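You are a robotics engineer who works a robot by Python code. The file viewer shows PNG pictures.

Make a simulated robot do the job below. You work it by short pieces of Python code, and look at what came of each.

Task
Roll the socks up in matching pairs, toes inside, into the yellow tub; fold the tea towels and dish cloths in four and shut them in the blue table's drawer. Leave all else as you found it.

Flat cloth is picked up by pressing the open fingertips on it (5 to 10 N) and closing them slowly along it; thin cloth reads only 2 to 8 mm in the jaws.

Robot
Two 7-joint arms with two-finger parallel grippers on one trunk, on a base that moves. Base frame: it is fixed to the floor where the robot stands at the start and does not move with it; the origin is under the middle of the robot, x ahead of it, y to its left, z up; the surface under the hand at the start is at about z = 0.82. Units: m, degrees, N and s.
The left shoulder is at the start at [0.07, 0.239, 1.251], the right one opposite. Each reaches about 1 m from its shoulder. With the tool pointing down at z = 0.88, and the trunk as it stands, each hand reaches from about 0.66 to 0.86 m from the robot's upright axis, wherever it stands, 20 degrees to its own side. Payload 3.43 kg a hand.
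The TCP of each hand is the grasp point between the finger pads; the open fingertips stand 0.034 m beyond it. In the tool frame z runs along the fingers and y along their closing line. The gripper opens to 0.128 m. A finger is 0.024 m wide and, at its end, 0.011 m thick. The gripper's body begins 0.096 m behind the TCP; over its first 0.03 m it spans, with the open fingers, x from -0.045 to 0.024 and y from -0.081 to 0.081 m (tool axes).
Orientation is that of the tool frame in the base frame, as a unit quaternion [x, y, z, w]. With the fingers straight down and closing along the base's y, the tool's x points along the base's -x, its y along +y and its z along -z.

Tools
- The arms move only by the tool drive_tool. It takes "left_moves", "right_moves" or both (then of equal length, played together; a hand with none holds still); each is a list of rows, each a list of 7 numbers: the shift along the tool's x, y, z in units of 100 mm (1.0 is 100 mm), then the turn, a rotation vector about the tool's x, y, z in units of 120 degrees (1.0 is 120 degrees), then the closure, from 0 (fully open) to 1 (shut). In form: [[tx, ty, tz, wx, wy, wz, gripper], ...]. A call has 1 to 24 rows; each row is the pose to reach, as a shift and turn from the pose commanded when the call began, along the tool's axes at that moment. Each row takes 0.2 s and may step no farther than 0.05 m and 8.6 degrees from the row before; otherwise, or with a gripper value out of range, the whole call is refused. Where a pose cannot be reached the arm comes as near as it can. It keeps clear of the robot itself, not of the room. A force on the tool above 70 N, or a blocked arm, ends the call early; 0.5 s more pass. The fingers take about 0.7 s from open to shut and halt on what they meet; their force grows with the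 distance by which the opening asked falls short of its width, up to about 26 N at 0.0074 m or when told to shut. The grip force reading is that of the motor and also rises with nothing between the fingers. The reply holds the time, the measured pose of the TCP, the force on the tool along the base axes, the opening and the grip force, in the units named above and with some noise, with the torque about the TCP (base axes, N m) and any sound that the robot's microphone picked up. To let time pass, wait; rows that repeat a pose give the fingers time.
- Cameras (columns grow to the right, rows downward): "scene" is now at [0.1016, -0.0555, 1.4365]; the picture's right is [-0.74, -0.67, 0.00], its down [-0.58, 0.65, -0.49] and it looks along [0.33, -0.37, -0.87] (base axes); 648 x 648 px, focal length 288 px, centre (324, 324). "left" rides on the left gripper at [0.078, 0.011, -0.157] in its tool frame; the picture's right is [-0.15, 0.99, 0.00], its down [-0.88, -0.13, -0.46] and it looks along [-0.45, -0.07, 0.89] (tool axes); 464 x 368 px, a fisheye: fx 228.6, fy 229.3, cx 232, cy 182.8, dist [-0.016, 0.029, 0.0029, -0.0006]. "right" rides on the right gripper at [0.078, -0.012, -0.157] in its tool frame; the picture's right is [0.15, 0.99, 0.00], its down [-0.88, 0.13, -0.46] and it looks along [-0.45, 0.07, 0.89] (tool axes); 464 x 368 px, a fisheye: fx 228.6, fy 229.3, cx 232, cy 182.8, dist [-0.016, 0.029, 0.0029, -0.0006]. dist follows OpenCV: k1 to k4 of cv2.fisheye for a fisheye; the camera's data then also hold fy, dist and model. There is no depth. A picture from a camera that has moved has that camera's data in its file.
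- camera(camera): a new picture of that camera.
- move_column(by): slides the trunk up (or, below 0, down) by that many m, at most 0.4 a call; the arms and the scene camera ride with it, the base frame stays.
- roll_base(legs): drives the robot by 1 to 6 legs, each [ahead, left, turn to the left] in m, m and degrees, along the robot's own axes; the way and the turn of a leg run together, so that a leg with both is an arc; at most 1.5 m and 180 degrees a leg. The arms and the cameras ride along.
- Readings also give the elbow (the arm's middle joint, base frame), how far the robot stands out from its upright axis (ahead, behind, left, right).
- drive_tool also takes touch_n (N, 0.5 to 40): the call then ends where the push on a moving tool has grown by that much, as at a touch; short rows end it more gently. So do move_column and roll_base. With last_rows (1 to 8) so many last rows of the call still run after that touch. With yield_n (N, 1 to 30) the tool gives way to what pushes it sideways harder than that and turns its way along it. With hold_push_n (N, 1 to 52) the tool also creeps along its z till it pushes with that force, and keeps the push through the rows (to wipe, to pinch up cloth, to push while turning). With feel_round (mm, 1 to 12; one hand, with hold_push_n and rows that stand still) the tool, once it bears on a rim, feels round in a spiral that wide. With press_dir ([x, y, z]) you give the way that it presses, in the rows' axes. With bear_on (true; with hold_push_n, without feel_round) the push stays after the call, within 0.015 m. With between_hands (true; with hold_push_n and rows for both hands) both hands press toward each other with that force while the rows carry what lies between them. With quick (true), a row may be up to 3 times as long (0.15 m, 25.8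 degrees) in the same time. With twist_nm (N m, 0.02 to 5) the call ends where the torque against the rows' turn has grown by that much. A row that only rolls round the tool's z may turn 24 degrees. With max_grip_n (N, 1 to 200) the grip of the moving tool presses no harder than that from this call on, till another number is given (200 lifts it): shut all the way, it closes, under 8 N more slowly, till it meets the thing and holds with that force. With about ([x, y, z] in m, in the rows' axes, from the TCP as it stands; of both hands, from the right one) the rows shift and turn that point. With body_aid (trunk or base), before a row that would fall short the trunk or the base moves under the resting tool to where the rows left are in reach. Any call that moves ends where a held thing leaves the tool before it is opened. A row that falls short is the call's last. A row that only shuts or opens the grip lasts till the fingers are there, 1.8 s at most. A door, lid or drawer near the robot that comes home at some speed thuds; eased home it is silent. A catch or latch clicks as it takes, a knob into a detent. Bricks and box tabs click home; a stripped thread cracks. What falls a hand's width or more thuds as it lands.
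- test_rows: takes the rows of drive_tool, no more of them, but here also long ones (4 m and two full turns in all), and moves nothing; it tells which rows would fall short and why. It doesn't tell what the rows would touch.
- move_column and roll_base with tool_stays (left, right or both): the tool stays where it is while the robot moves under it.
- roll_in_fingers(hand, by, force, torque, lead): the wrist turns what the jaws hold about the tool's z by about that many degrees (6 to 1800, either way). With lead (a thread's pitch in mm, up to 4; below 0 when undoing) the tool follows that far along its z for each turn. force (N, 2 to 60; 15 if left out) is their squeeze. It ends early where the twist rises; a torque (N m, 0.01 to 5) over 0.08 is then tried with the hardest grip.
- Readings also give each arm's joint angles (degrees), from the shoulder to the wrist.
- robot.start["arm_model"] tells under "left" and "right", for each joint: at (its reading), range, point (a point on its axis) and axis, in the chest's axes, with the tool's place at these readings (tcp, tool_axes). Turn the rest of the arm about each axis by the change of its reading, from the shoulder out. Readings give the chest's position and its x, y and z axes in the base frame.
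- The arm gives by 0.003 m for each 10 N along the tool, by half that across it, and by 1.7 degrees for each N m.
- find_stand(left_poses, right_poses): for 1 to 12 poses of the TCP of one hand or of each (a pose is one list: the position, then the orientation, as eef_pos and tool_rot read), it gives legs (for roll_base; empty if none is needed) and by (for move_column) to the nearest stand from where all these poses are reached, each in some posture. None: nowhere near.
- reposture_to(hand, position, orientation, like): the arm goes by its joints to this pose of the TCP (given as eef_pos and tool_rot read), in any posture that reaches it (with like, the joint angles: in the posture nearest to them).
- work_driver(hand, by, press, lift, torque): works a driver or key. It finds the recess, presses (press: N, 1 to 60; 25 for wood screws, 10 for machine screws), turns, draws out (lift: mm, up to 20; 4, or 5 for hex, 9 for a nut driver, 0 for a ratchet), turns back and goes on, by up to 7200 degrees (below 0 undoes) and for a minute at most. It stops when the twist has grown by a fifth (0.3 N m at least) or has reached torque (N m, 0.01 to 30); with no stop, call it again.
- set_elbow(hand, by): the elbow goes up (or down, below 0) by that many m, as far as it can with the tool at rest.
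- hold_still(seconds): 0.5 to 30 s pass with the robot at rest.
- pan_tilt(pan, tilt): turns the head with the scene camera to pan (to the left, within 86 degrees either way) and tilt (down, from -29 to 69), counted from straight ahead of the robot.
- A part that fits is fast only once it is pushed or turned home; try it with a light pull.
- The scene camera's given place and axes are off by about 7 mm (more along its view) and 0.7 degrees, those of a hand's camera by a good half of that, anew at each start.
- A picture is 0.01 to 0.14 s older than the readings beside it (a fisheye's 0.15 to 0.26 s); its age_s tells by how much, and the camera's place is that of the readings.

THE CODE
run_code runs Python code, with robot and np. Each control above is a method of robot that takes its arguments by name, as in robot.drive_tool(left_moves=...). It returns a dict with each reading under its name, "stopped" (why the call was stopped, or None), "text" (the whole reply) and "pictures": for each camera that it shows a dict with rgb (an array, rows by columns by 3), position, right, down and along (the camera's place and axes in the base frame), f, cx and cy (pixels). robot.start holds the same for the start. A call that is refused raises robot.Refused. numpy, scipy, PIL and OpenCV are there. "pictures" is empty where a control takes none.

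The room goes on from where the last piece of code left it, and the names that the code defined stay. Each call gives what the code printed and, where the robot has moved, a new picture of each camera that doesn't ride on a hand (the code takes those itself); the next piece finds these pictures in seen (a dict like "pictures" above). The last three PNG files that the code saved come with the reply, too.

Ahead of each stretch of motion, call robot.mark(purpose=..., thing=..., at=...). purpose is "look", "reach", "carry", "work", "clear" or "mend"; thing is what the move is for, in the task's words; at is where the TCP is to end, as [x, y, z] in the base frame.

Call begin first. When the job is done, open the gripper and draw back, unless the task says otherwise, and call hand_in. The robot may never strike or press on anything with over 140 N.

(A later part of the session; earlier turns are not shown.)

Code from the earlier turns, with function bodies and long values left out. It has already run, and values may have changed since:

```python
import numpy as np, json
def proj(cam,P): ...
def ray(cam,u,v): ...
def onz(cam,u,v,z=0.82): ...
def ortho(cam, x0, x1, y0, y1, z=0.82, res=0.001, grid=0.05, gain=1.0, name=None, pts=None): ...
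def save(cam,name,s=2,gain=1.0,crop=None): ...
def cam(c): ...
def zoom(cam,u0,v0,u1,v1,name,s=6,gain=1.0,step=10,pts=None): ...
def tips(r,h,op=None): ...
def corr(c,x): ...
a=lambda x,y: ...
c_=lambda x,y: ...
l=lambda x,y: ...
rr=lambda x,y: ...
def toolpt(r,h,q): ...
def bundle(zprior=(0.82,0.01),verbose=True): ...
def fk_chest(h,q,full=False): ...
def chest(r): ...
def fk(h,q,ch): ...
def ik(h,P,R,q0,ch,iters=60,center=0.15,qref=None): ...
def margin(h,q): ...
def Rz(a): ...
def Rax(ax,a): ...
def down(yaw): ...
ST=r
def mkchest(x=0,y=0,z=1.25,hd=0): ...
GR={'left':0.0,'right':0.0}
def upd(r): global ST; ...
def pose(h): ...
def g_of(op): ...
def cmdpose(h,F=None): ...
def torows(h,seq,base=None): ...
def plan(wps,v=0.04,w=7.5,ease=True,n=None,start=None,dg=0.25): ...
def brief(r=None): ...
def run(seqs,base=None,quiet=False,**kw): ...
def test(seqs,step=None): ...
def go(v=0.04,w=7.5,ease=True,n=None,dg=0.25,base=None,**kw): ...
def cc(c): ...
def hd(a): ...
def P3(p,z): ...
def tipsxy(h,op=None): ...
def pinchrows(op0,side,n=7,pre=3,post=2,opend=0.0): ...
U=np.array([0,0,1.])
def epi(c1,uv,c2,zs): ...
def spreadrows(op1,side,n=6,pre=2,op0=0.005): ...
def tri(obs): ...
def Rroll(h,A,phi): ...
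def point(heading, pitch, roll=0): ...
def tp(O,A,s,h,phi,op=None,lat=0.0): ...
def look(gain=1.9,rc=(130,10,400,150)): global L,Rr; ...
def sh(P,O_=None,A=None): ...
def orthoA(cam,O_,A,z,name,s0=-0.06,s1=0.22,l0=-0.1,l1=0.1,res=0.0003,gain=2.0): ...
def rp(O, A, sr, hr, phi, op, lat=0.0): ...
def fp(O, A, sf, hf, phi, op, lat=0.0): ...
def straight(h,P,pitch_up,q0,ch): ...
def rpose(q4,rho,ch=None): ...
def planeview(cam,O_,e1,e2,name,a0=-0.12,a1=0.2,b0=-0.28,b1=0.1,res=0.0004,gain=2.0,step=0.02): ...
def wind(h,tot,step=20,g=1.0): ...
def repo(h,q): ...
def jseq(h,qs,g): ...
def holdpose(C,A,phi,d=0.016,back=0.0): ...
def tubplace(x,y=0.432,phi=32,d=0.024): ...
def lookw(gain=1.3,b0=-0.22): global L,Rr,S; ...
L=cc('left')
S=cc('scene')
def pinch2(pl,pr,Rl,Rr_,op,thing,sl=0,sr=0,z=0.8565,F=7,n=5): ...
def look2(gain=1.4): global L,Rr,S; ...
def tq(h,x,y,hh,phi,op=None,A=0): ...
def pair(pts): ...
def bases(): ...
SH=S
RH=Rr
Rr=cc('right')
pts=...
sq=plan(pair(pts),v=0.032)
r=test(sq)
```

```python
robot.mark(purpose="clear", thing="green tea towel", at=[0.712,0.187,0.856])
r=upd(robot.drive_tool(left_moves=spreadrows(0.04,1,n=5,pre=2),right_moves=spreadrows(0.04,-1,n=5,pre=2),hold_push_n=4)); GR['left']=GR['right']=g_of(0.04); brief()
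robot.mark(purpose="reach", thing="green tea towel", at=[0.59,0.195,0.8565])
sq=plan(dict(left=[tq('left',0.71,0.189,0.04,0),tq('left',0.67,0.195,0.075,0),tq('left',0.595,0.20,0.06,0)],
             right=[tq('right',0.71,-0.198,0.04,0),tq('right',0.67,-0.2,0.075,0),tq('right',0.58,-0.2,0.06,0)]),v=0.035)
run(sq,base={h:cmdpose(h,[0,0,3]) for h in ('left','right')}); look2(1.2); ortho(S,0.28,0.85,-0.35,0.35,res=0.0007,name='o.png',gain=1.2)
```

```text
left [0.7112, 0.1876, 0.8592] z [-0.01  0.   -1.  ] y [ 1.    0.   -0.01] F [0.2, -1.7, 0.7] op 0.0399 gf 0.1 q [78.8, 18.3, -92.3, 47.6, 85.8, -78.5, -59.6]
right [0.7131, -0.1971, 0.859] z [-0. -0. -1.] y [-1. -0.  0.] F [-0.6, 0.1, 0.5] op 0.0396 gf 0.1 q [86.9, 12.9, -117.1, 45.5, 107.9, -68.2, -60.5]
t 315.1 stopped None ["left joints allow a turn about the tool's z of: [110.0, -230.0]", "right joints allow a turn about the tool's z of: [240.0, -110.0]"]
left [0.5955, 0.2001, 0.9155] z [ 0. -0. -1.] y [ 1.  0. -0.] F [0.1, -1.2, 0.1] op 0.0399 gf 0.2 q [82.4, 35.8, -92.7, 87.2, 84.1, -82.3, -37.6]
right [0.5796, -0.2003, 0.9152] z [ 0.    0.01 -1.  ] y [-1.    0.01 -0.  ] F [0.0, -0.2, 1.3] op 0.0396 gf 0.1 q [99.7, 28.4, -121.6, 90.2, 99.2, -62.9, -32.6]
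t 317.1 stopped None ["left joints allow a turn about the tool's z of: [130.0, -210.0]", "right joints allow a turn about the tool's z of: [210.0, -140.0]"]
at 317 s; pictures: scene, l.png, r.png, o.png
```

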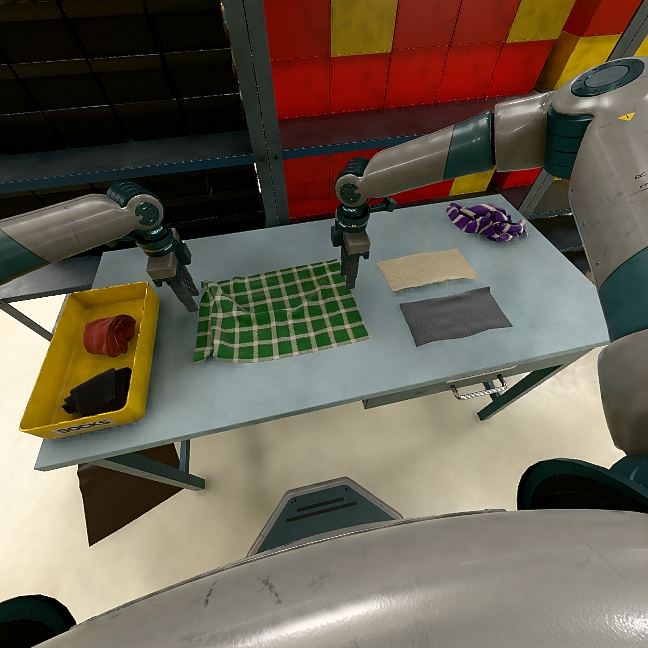

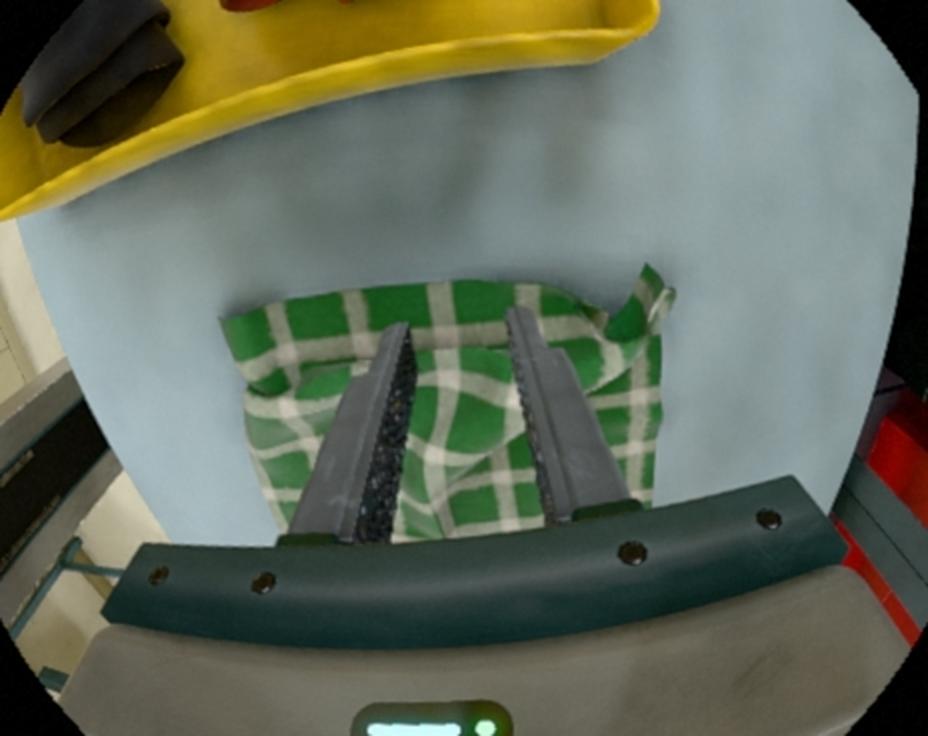

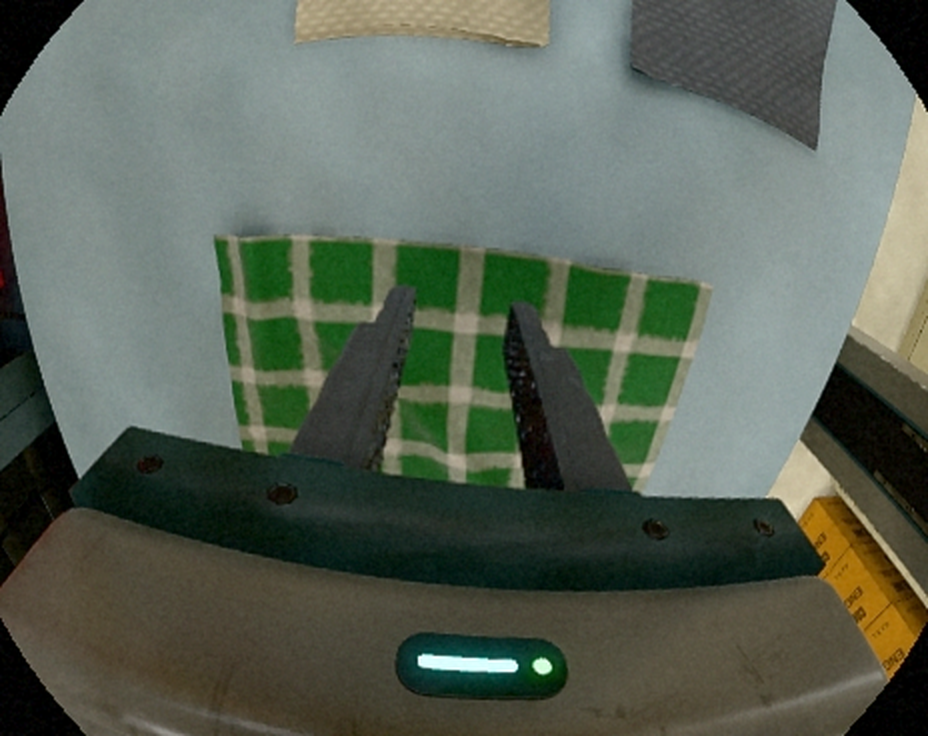

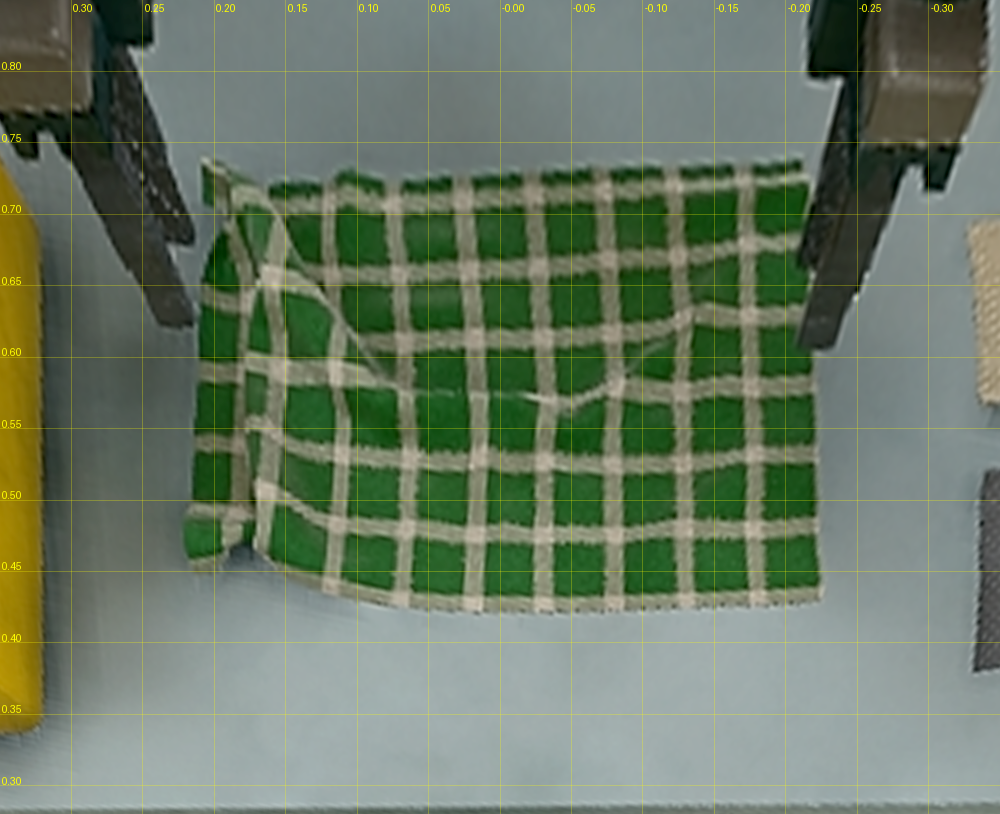

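```python
ortho(L,0.42,0.76,0.05,0.28,res=0.0004,grid=0.02,name='o.png',gain=1.2)
ortho(Rr,0.42,0.76,-0.28,-0.05,res=0.0004,grid=0.02,name='o2.png',gain=1.3)
```

```text
at 317 s; pictures: o.png, o2.png
```

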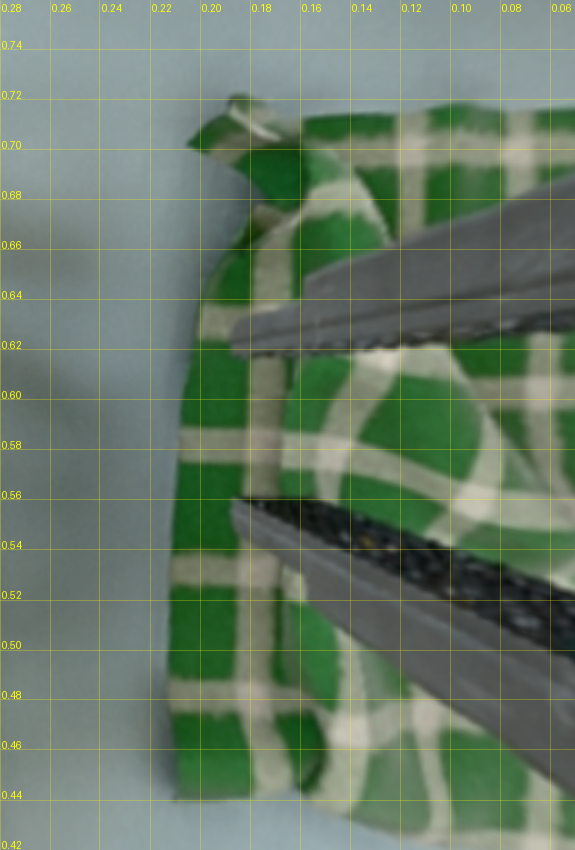

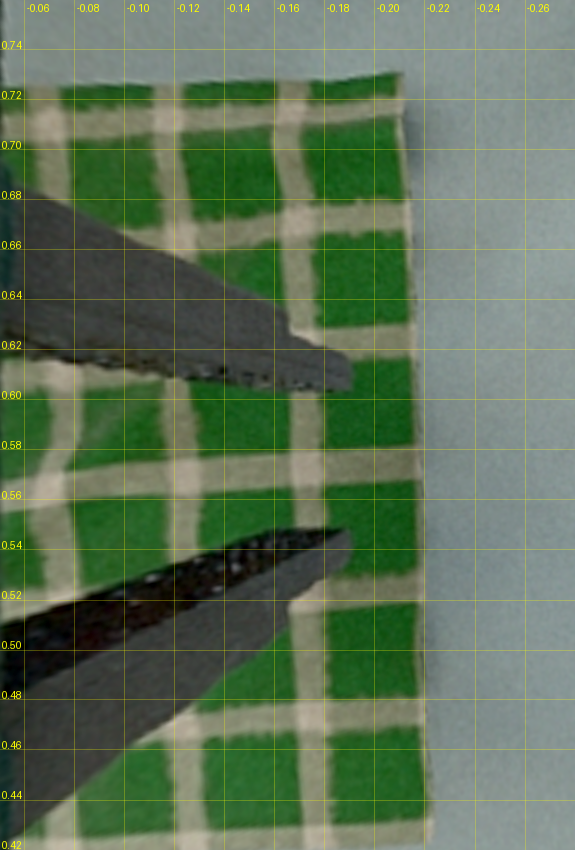

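```python
r=pinch2([0.586,0.192],[0.578,-0.201],Rroll('left',0,0),Rroll('right',0,0),0.04,"green tea towel")
if ST['left_opening']>0.0015 and ST['right_opening']>0.0015 and min(ST['left_grasp_force'],ST['right_grasp_force'])>5:
    sq=plan(dict(left=[tq('left',0.585,0.197,0.03,0),tq('left',0.57,0.207,0.11,2),tq('left',0.52,0.21,0.185,5)],
                 right=[tq('right',0.578,-0.205,0.03,0),tq('right',0.568,-0.218,0.11,2),tq('right',0.52,-0.222,0.185,5)]),v=0.03)
    robot.mark(purpose="work", thing="green tea towel", at=[float(a) for a in sq['left'][-1][0]])
    run(sq,base={h:cmdpose(h,[0,0,6]) for h in ('left','right')})
look2(1.2); save(S,'s.png')
```

```text
left [0.5857, 0.1917, 0.8558] z [ 0.  0. -1.] y [ 1. -0.  0.] F [-0.4, -1.2, 6.7] op 0.0024 gf 19.3 q [77.3, 34.4, -93.9, 86.2, 79.6, -78.3, -36.8]
right [0.5777, -0.2002, 0.8555] z [ 0. -0. -1.] y [-1. -0. -0.] F [1.0, -0.1, 6.8] op 0.0024 gf 26.4 q [94.3, 26.7, -123.2, 87.2, 95.7, -59.0, -32.5]
t 321.1 stopped None ['left_mean force: [-0.27, -1.2, 6.31]', 'right_mean force: [-0.15, -0.43, 5.72]', "left joints allow a turn about the tool's z of: [130.0, -210.0]", "right joints allow a turn about the tool's z of: [210.0, -130.0]"]
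left [0.5229, 0.211, 1.0375] z [-0.09 -0.   -1.  ] y [ 1.   -0.   -0.09] F [0.4, -1.3, -0.4] op 0.0021 gf 18.4 q [90.7, 42.0, -87.3, 100.8, 95.2, -95.4, -30.9]
right [0.5228, -0.2225, 1.0379] z [-0.09  0.   -1.  ] y [-1.   -0.    0.09] F [-0.1, -0.3, 0.6] op 0.0024 gf 26.2 q [111.3, 35.1, -118.2, 100.2, 109.3, -74.8, -33.1]
t 323.2 stopped None ["left joints allow a turn about the tool's z of: [140.0, -200.0]", "right joints allow a turn about the tool's z of: [220.0, -140.0]"]
at 325 s; pictures: scene, l.png, r.png, s.png
```

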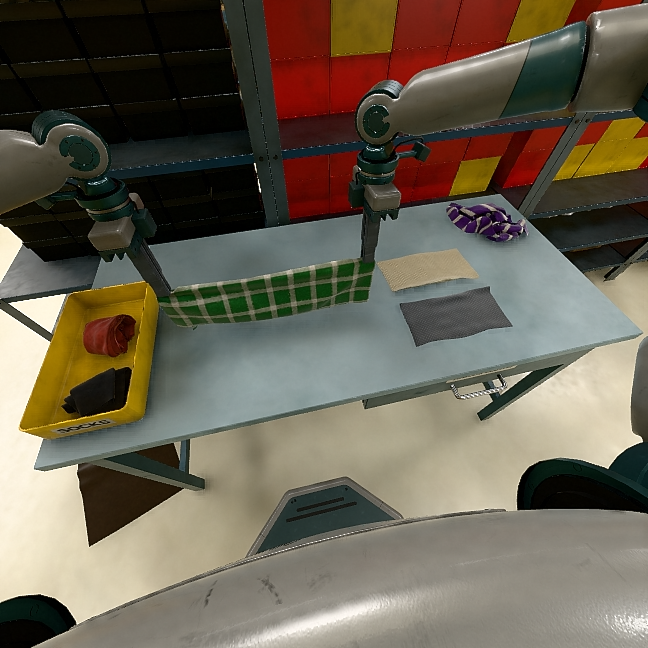

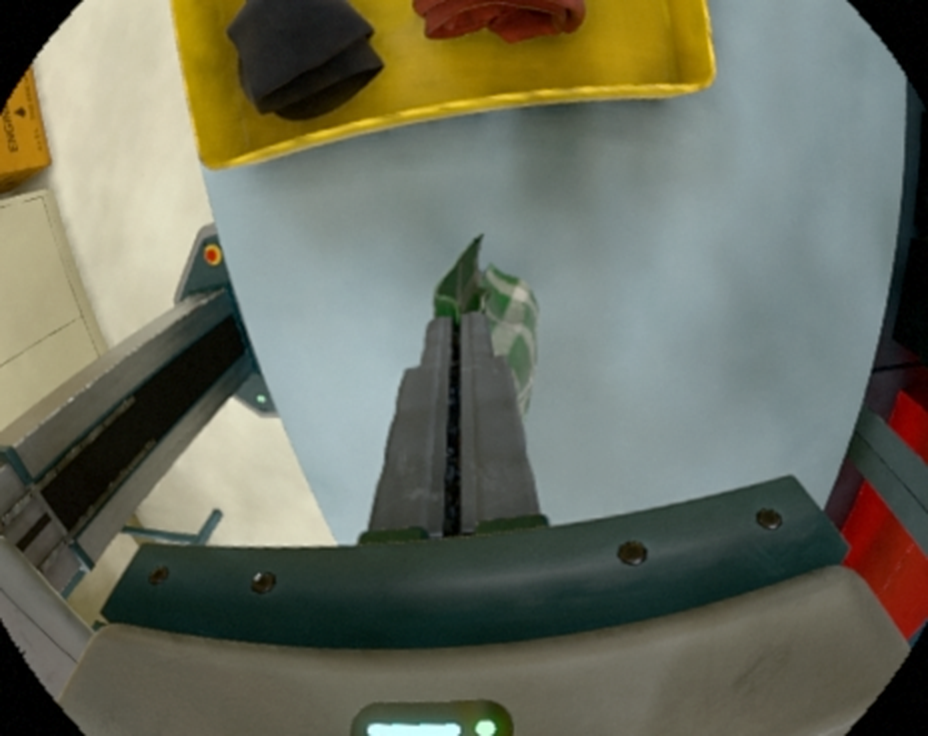

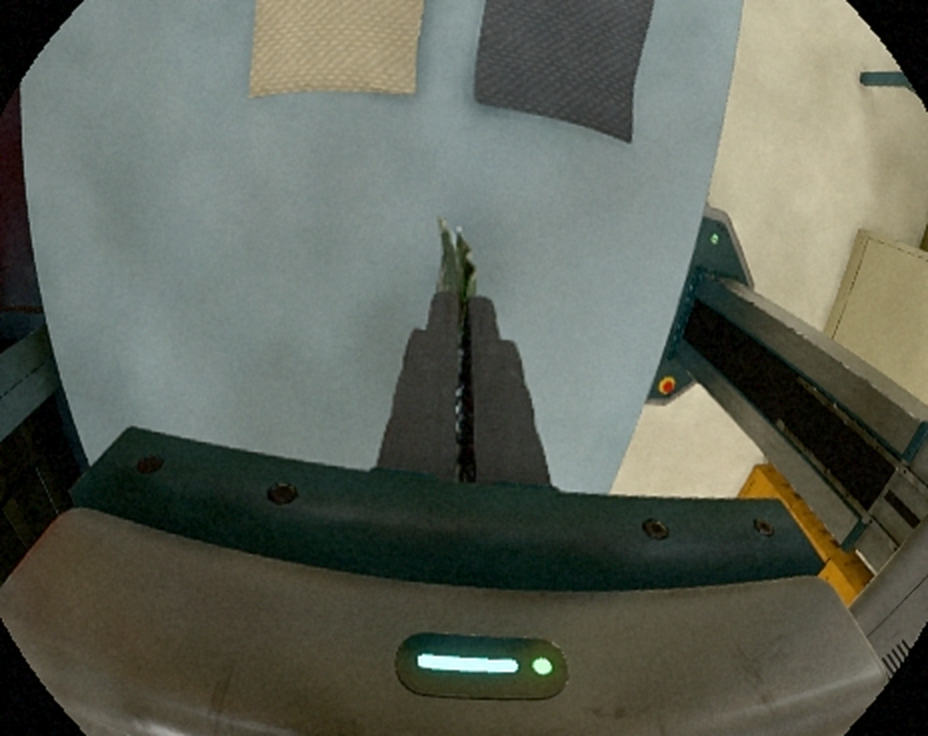

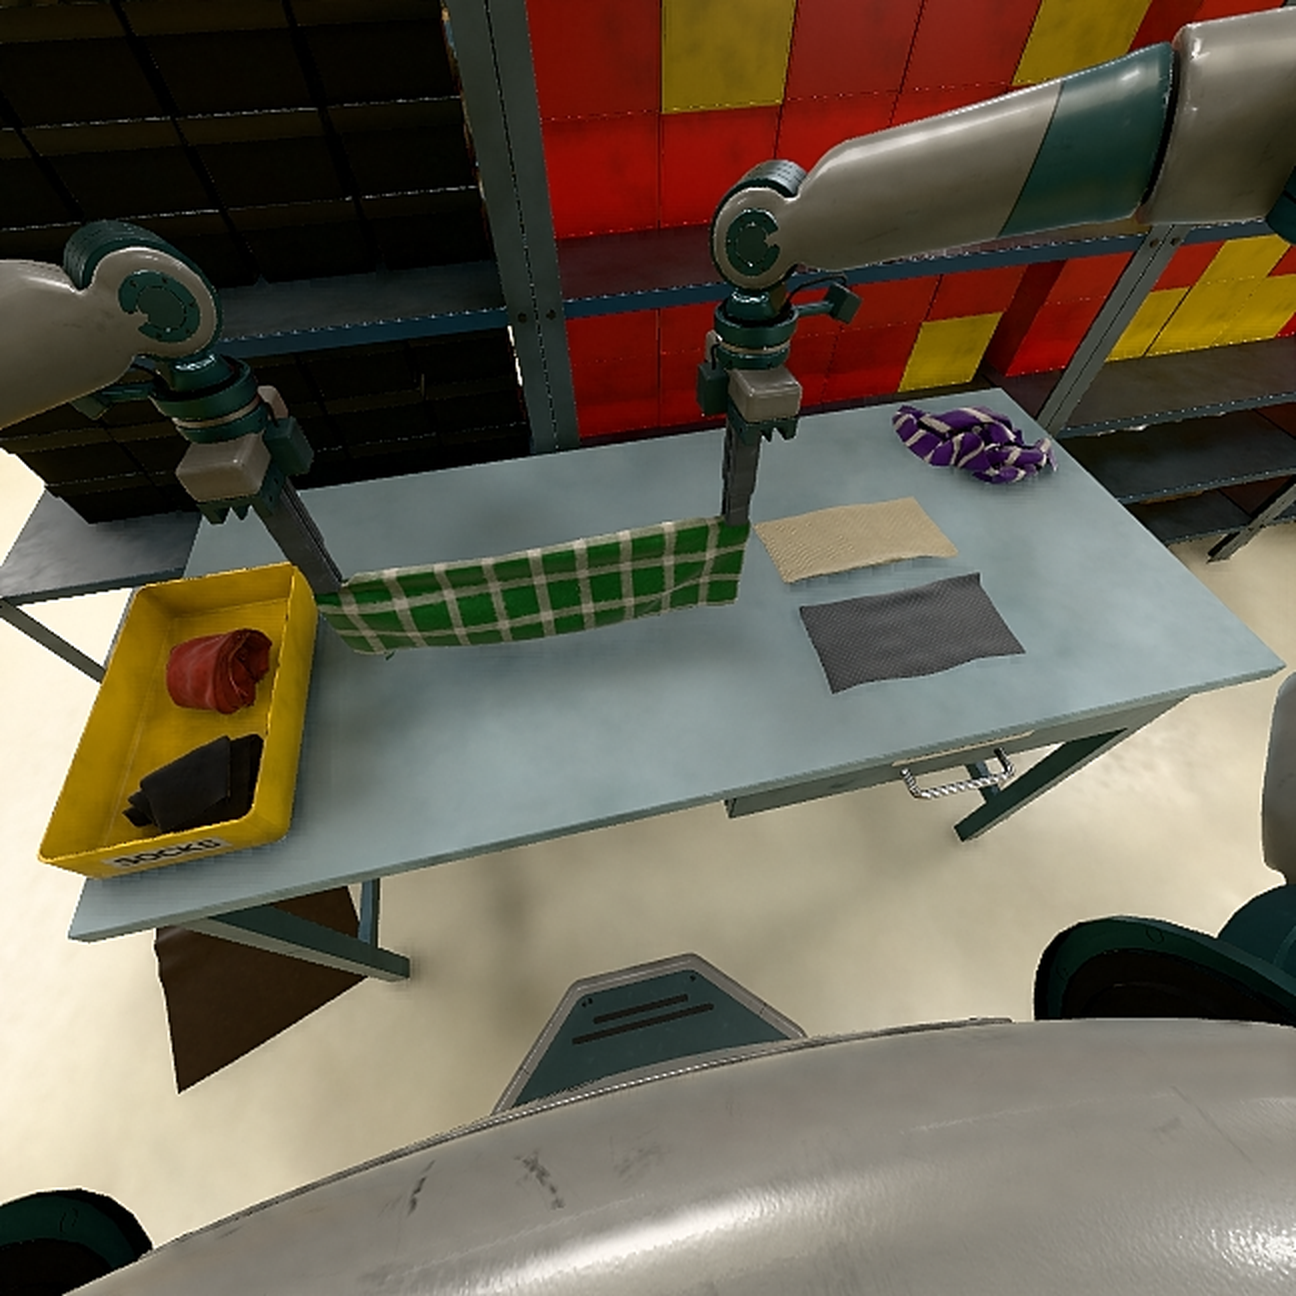

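```python
planeview(S,np.array([0.52,0,1.004]),np.array([0,-1.,0]),U,'p.png',a0=-0.26,a1=0.26,b0=-0.2,b1=0.05,res=0.0005,gain=1.3,step=0.04)
zoom(L,195,100,290,215,'z.png',s=7,gain=1.2,step=10)
print(tri([(S,(193,330)),(L,(241,117))]), tri([(S,(180,327)),(L,(241,117))]), tri([(S,(193,330)),(L,(245,133))]))
```

```text
(array([0.52673839, 0.21821625, 0.8523194 ]), [array([-2.7,  2.2]), array([3.7, 4.1])]) (array([0.52453499, 0.23083344, 0.88254021]), [array([-0.,  0.]), array([0., 0.])]) (array([0.52414426, 0.20520939, 0.86480828]), [array([ 0.7, -0.7]), array([-1.1, -1.1])])
at 325 s; pictures: p.png, z.png
```

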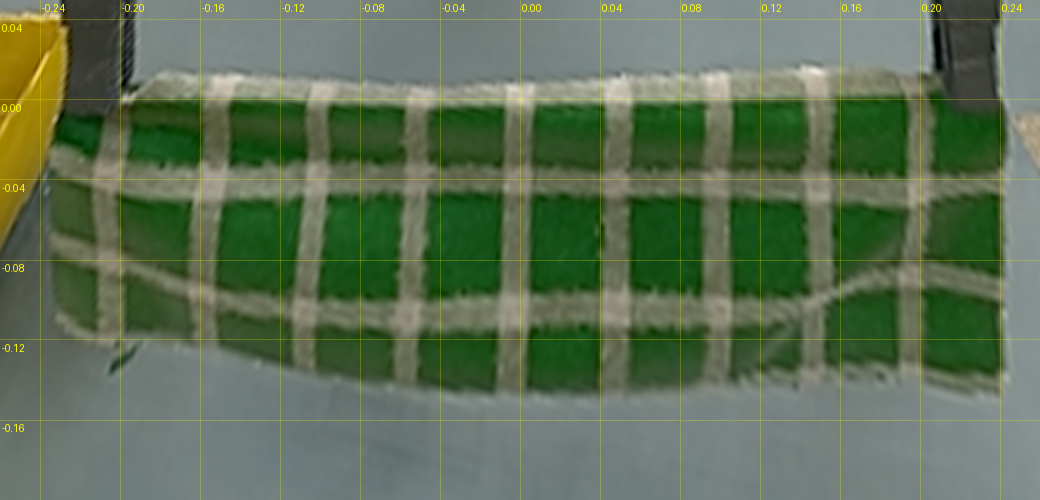

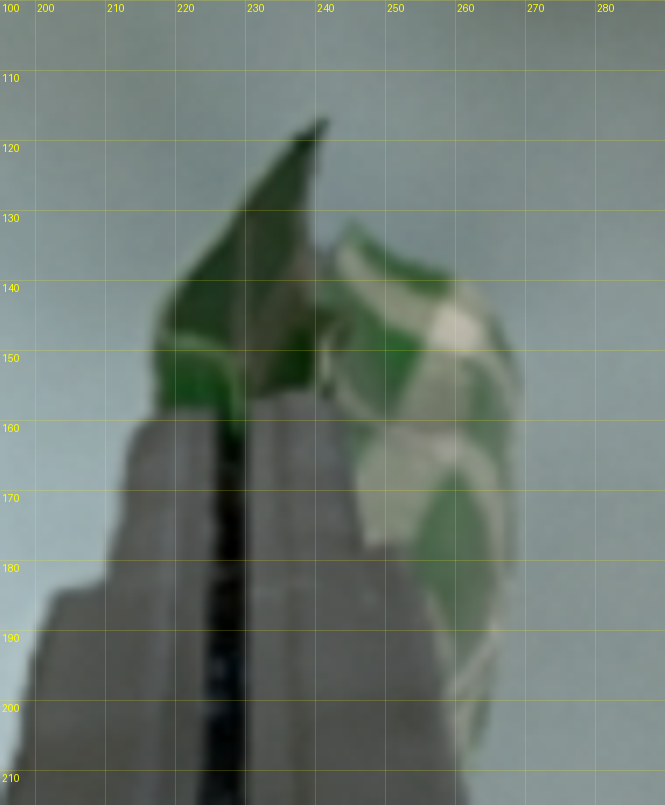

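```python
YL,YR=0.212,-0.224
pts=[(0.40,0.175,8,None),(0.318,0.158,12,None),(0.335,0.12,20,None),(0.397,0.058,33,None),(0.462,0.012,42,None)]
sq=plan(pair(pts),v=0.024)
rel=[(0.464,0.018,42,0.018),(0.497,0.04,38,0.022),(0.56,0.09,10,0.04)]
r=test(sq)
if 'fall short' not in r['text'] and len(sq['left'])<30:
    robot.mark(purpose="work", thing="green tea towel", at=[float(a) for a in sq['left'][-1][0]])
    r=run(sq)
    if not r['stopped']:
        sq=plan(pair(rel),v=0.03,dg=0.08)
        robot.mark(purpose="clear", thing="green tea towel", at=[float(a) for a in sq['left'][-1][0]])
        run(sq)
    look2(1.2); ortho(S,0.28,0.85,-0.35,0.35,res=0.0007,name='o.png',gain=1.2)
```

```text
19 rows: every row is in reach
left [0.4843, 0.2111, 0.8591] z [-0.67 -0.   -0.74] y [ 0.74  0.01 -0.67] F [-0.2, 0.4, 0.5] op 0.0021 gf 18.4 q [74.3, 28.4, -95.6, 67.0, 108.8, -105.1, -49.6]
right [0.484, -0.224, 0.859] z [-0.67  0.   -0.74] y [-0.74  0.01  0.67] F [-3.1, -0.9, 1.0] op 0.0024 gf 26.0 q [86.0, 22.3, -120.7, 66.4, 126.9, -92.3, -54.5]
t 329.2 stopped None ["left joints allow a turn about the tool's z of: [120.0, -240.0]", "right joints allow a turn about the tool's z of: [240.0, -120.0]"]
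left [0.5664, 0.2126, 0.9427] z [-0.17  0.   -0.98] y [ 0.98 -0.   -0.17] F [0.1, -0.5, -0.1] op 0.0411 gf 0.0 q [85.1, 36.1, -93.2, 85.2, 94.0, -90.0, -41.1]
right [0.5668, -0.2243, 0.9435] z [-0.17 -0.   -0.99] y [-0.99  0.    0.17] F [-0.2, -0.9, 1.1] op 0.0405 gf 0.0 q [101.5, 28.7, -121.7, 84.8, 111.1, -72.0, -42.6]
t 331.9 stopped None ["left joints allow a turn about the tool's z of: [130.0, -210.0]", "right joints allow a turn about the tool's z of: [220.0, -130.0]"]
at 332 s; pictures: scene, l.png, r.png, o.png
```

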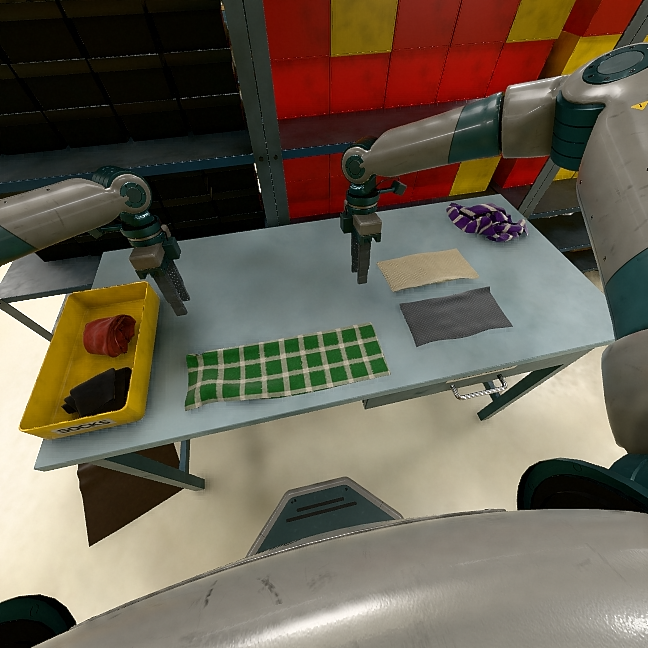

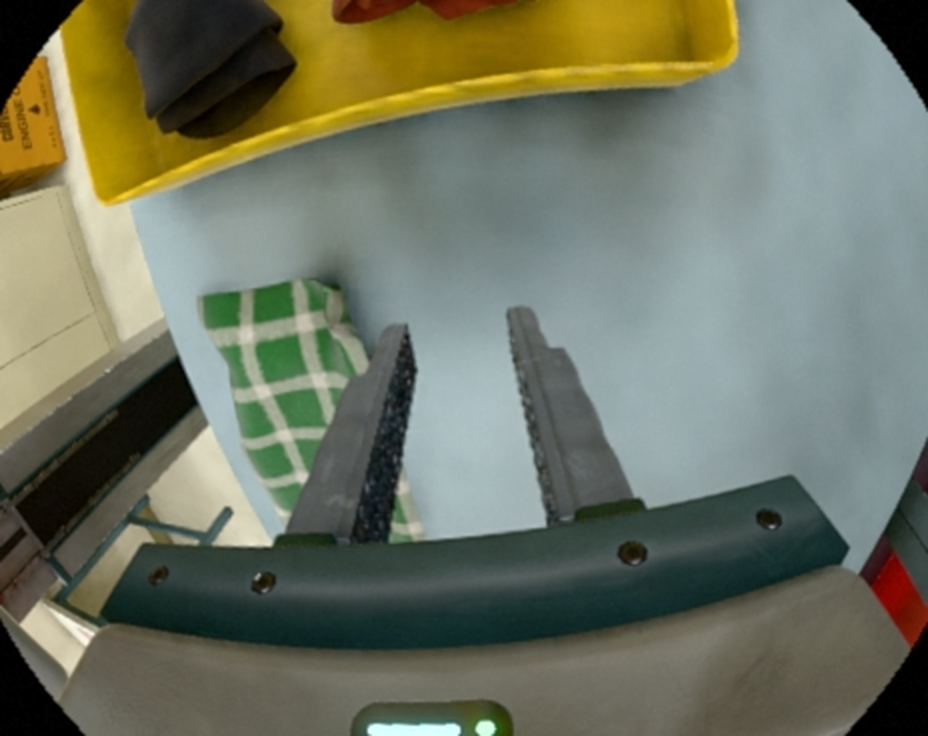

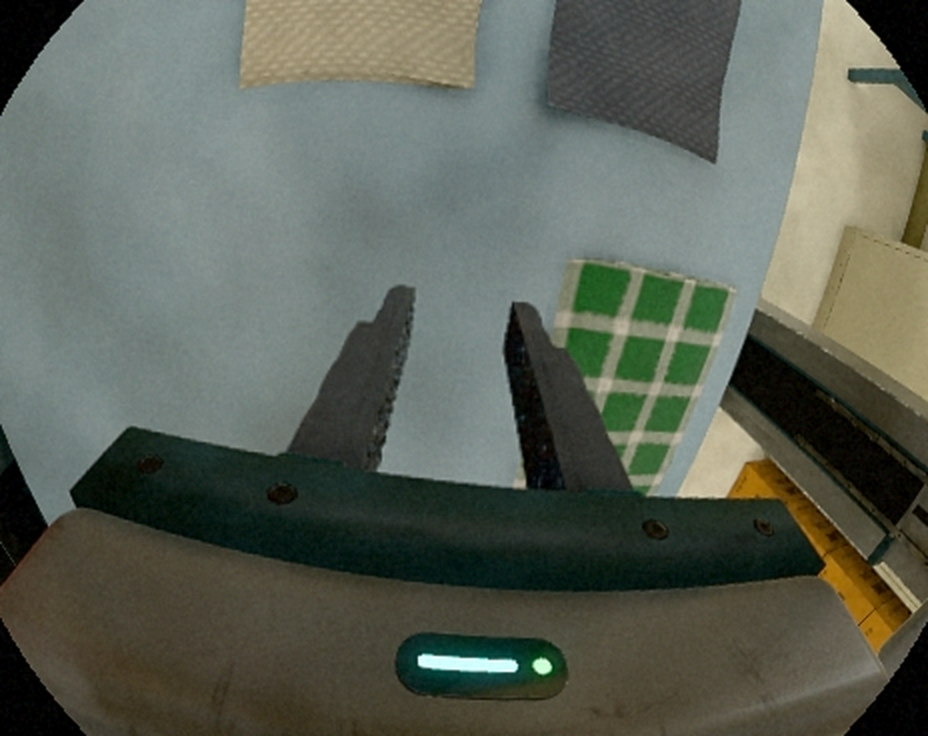

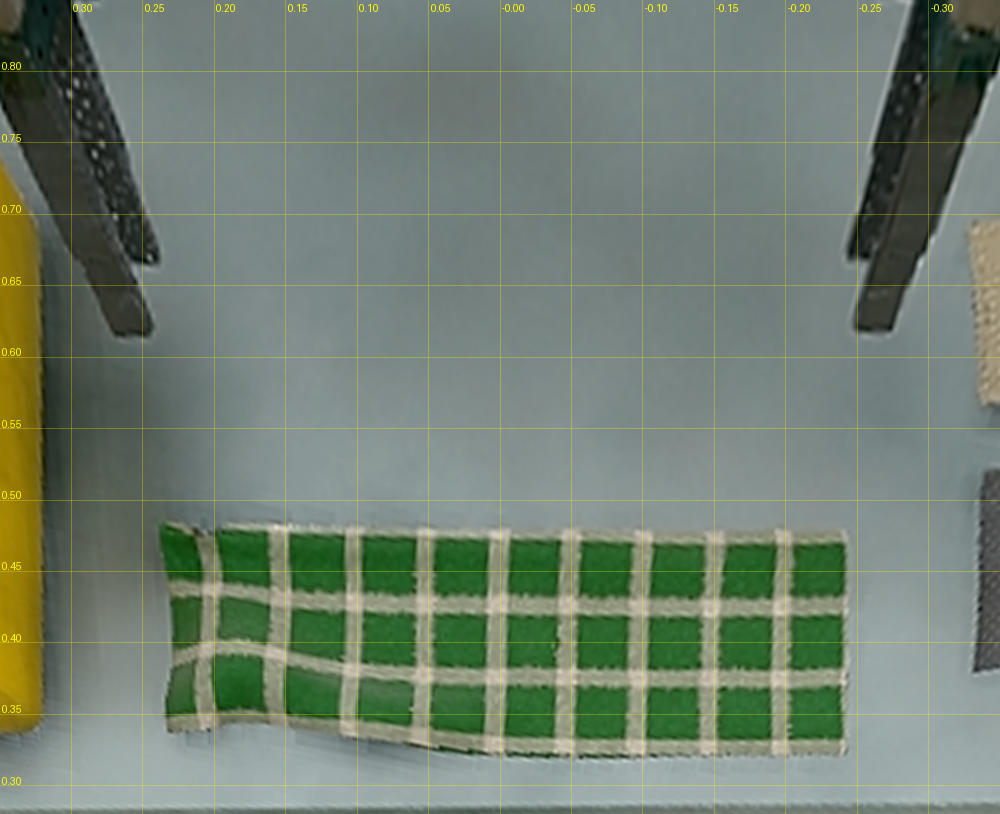

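```python
zoom(RH,95,15,185,105,'z.png',s=10,gain=1.4,step=10)
zoom(SH,320,215,410,280,'z1.png',s=10,gain=1.4,step=10)
zoom(S,440,195,535,250,'z2.png',s=10,gain=1.4,step=10)
```

```text
at 332 s; pictures: z.png, z1.png, z2.png
```

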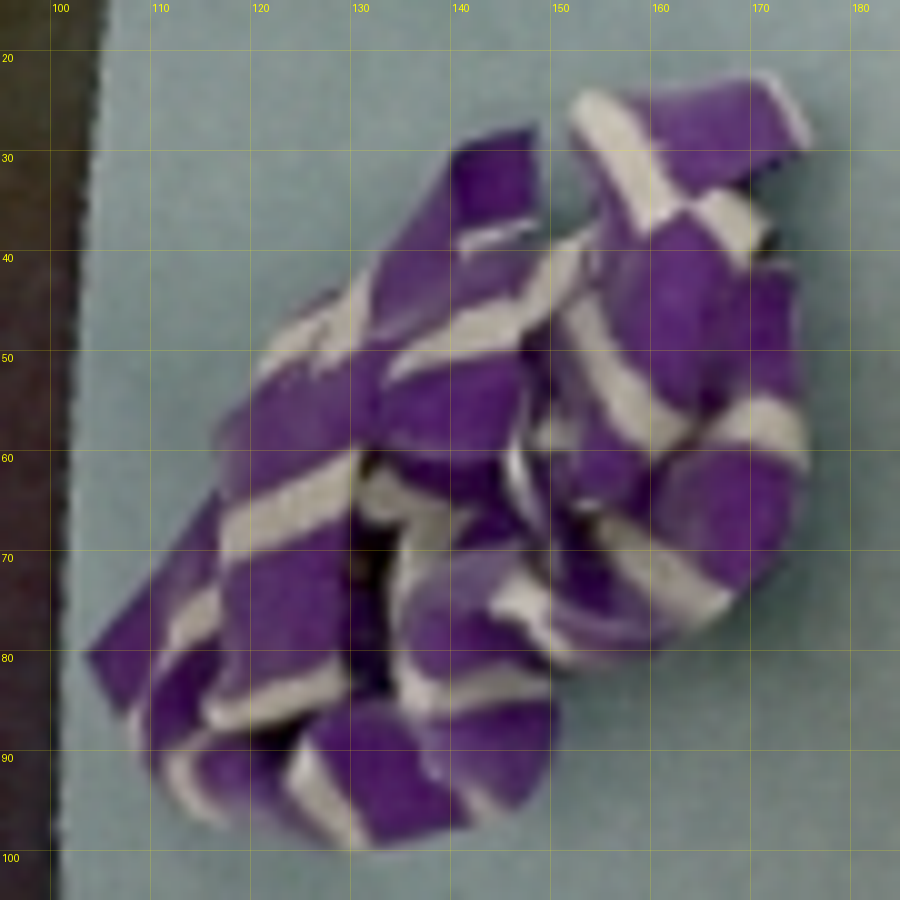

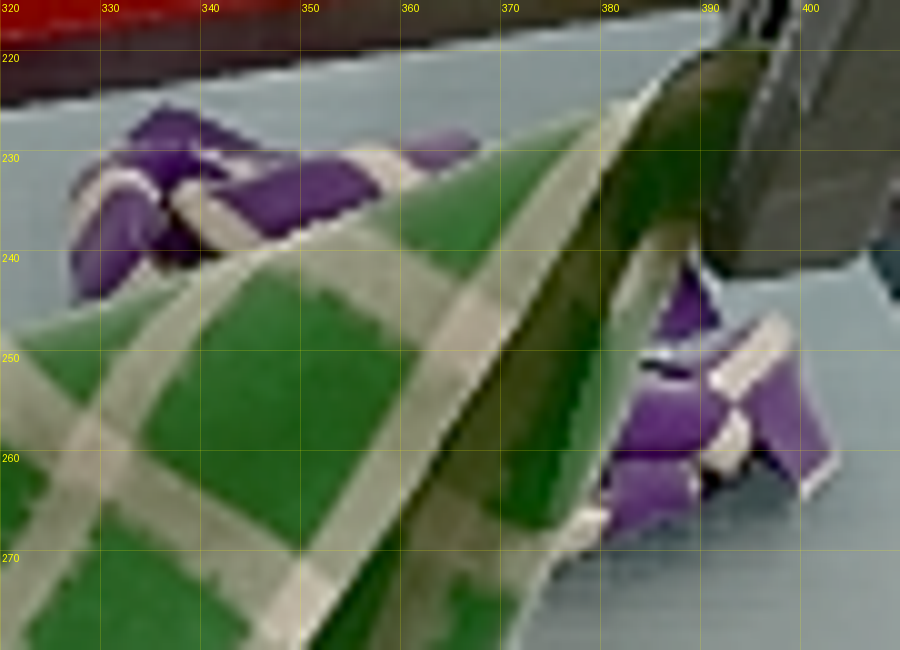

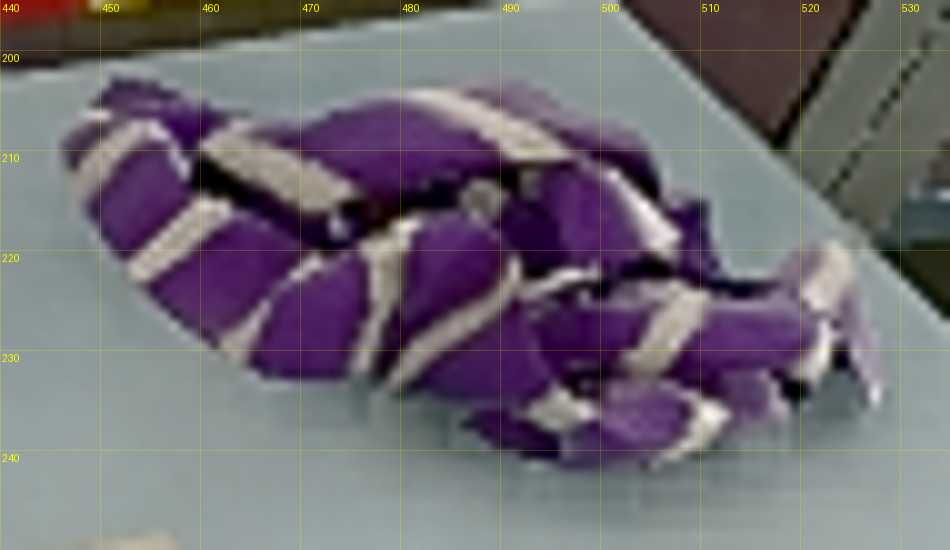

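```python
print('leg',onz(SH,397,448,0.0),onz(SH,403,446,0.0),onz(S,481,420,0.0))
print('base corners',[np.round(onz(SH,u,v,0.2),3) for u,v in [(248,556),(288,490),(347,477),(402,518)]])
print('P1',tri([(RH,(103.5,80.5)),(SH,(336.5,225.5)),(S,(451,203))]))
print('P2',tri([(RH,(148.5,27.8)),(S,(511,215))]),tri([(RH,(148.5,27.8)),(S,(512.5,222))]),tri([(RH,(148.5,27.8)),(SH,(392,247.5))]))
print('P3',tri([(RH,(176,29.5)),(SH,(400.5,264.8))]),tri([(RH,(171.5,22)),(SH,(404,261))]))
zoom(SH,270,400,370,465,'z.png',s=10,gain=1.4,step=10)
zoom(S,435,355,535,420,'z2.png',s=10,gain=1.4,step=10)
```

```text
leg [ 0.32415544 -0.87022363  0.        ] [ 0.32654498 -0.90103919  0.        ] [ 0.3231218  -0.86837078  0.        ]
base corners [array([ 0.074, -0.202,  0.2  ]), array([ 0.239, -0.362,  0.2  ]), array([ 0.235, -0.592,  0.2  ]), array([ 0.066, -0.752,  0.2  ])]
P1 (array([ 0.92871777, -0.69839595,  0.8250552 ]), [array([-1. , -0.4]), array([-0.9,  0.7]), array([0.7, 0.3])])
P2 (array([ 0.77155085, -0.83742489,  0.8460636 ]), [array([-4.9,  1.3]), array([1.8, 3.2])]) (array([ 0.76815315, -0.84288702,  0.83178198]), [array([-0.3,  0.1]), array([0.1, 0.2])]) (array([ 0.75896012, -0.84052574,  0.84369304]), [array([-0.1,  0.1]), array([0.1, 0.1])])
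P3 (array([ 0.67432351, -0.83386858,  0.85068286]), [array([ 0.4, -0.3]), array([-0.3, -0.2])]) (array([ 0.69306504, -0.85380287,  0.84450452]), [array([ 0.3, -0.2]), array([-0.2, -0.2])])
at 332 s; pictures: z.png, z2.png
```

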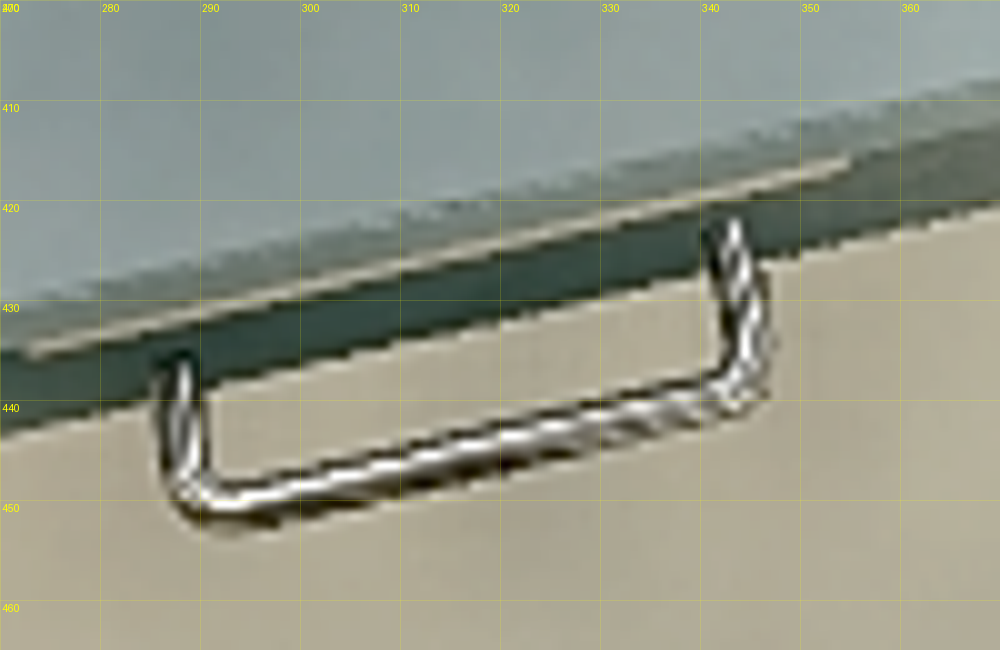

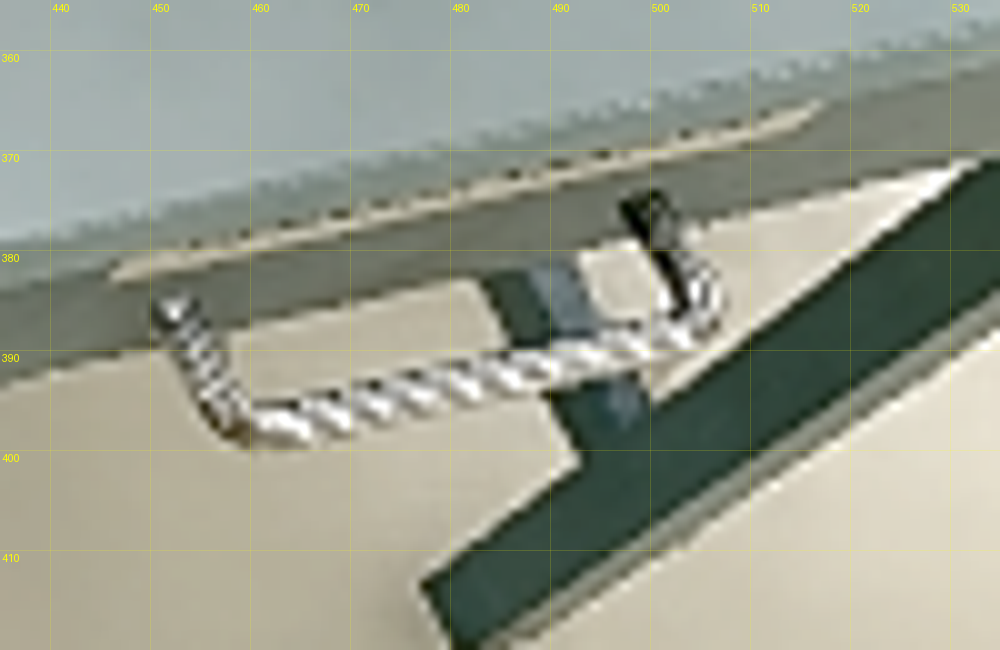

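```python
S2=S
for nm,a,b in [('post L',(288,436.5),(451.8,385.8)),('post R',(343,422.3),(499.3,376)),('bend L',(289.6,450.2),(459,397.5)),('bend R',(344,439),(505,387.5)),('label L',(272.5,436),(445.8,383.2)),('label R',(355,416.8),(517,366.5))]:
    p,e=tri([(SH,a),(S2,b)]); print(nm,np.round(p,4),np.round(e,1).tolist())
zoom(SH,170,440,220,470,'z.png',s=14,gain=1.4,step=10)
zoom(S2,350,385,400,415,'z2.png',s=14,gain=1.4,step=10)
print(tri([(SH,(191,461)),(S2,(364.5,408.5))]))
print(S2['position'],SH['position'])
```

```text
post L [ 0.2975 -0.4287  0.7109] [[-0.1, -0.4], [0.1, 0.3]]
post R [ 0.2989 -0.5701  0.7109] [[0.2, 0.8], [-0.4, -0.7]]
bend L [ 0.2626 -0.4286  0.7175] [[0.0, 0.1], [-0.0, -0.1]]
bend R [ 0.2607 -0.5618  0.717 ] [[-0.1, -0.3], [0.1, 0.2]]
label L [ 0.2958 -0.3962  0.7494] [[-0.1, -0.3], [0.1, 0.2]]
label R [ 0.2957 -0.596   0.7578] [[-0.1, -0.4], [0.2, 0.3]]
(array([ 0.29794014, -0.18499718,  0.68230224]), [array([-0. , -0.1]), array([0. , 0.1])])
[ 0.06710585 -0.03080665  1.45236449] [ 0.09948744 -0.48548699  1.45247787]
at 332 s; pictures: z.png, z2.png
```

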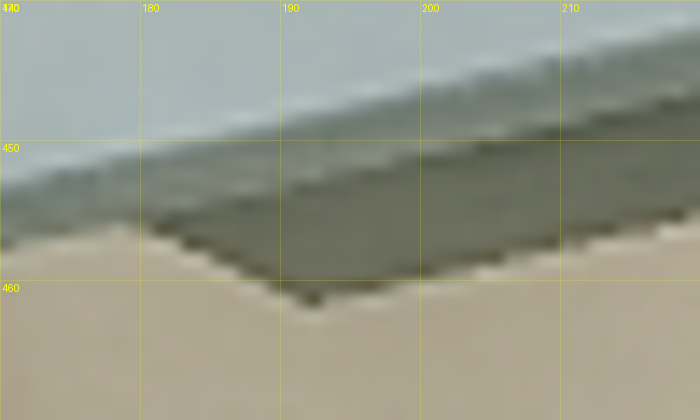

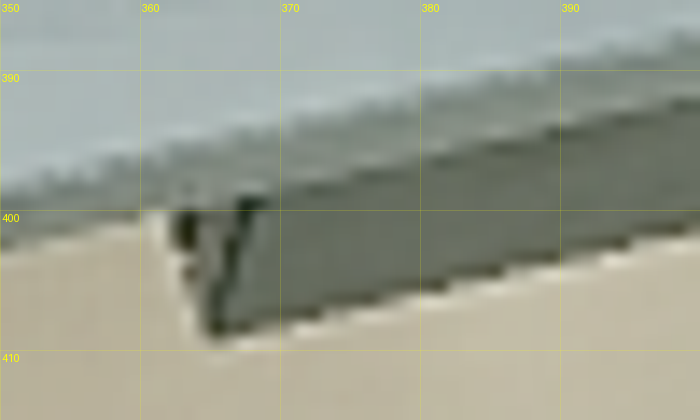

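```python
sq=plan(dict(left=[tq('left',0.56,0.0,0.16,-10)],right=[tq('right',0.50,-0.33,0.16,-10)]),v=0.04)
r=test(sq)
if 'fall short' not in r['text']:
    robot.mark(purpose="reach", thing="purple tea towel", at=[0.70,-0.84,1.01])
    run(sq,quiet=True)
    r=upd(robot.roll_base(legs=[[0.20,-0.51,0]])); brief(); print(r['chest position'])
    look2(1.3); save(S,'s.png')
```

```text
7 rows: every row is in reach
left [0.7513, -0.5154, 1.0147] z [ 0.17 -0.   -0.99] y [0.99 0.   0.17] F [0.2, -1.8, 0.9] op 0.0411 gf 0.1 q [92.0, 18.6, -92.8, 97.4, 81.8, -85.5, -10.4]
right [0.6916, -0.8456, 1.0135] z [ 0.17  0.01 -0.99] y [-0.99  0.   -0.17] F [0.8, 1.6, 1.1] op 0.0405 gf 0.0 q [114.2, 53.7, -122.8, 117.3, 88.0, -67.0, -28.6]
t 338.2 stopped None []
[0.1277, -0.5347, 1.2507]
at 338 s; pictures: scene, l.png, r.png, s.png
```

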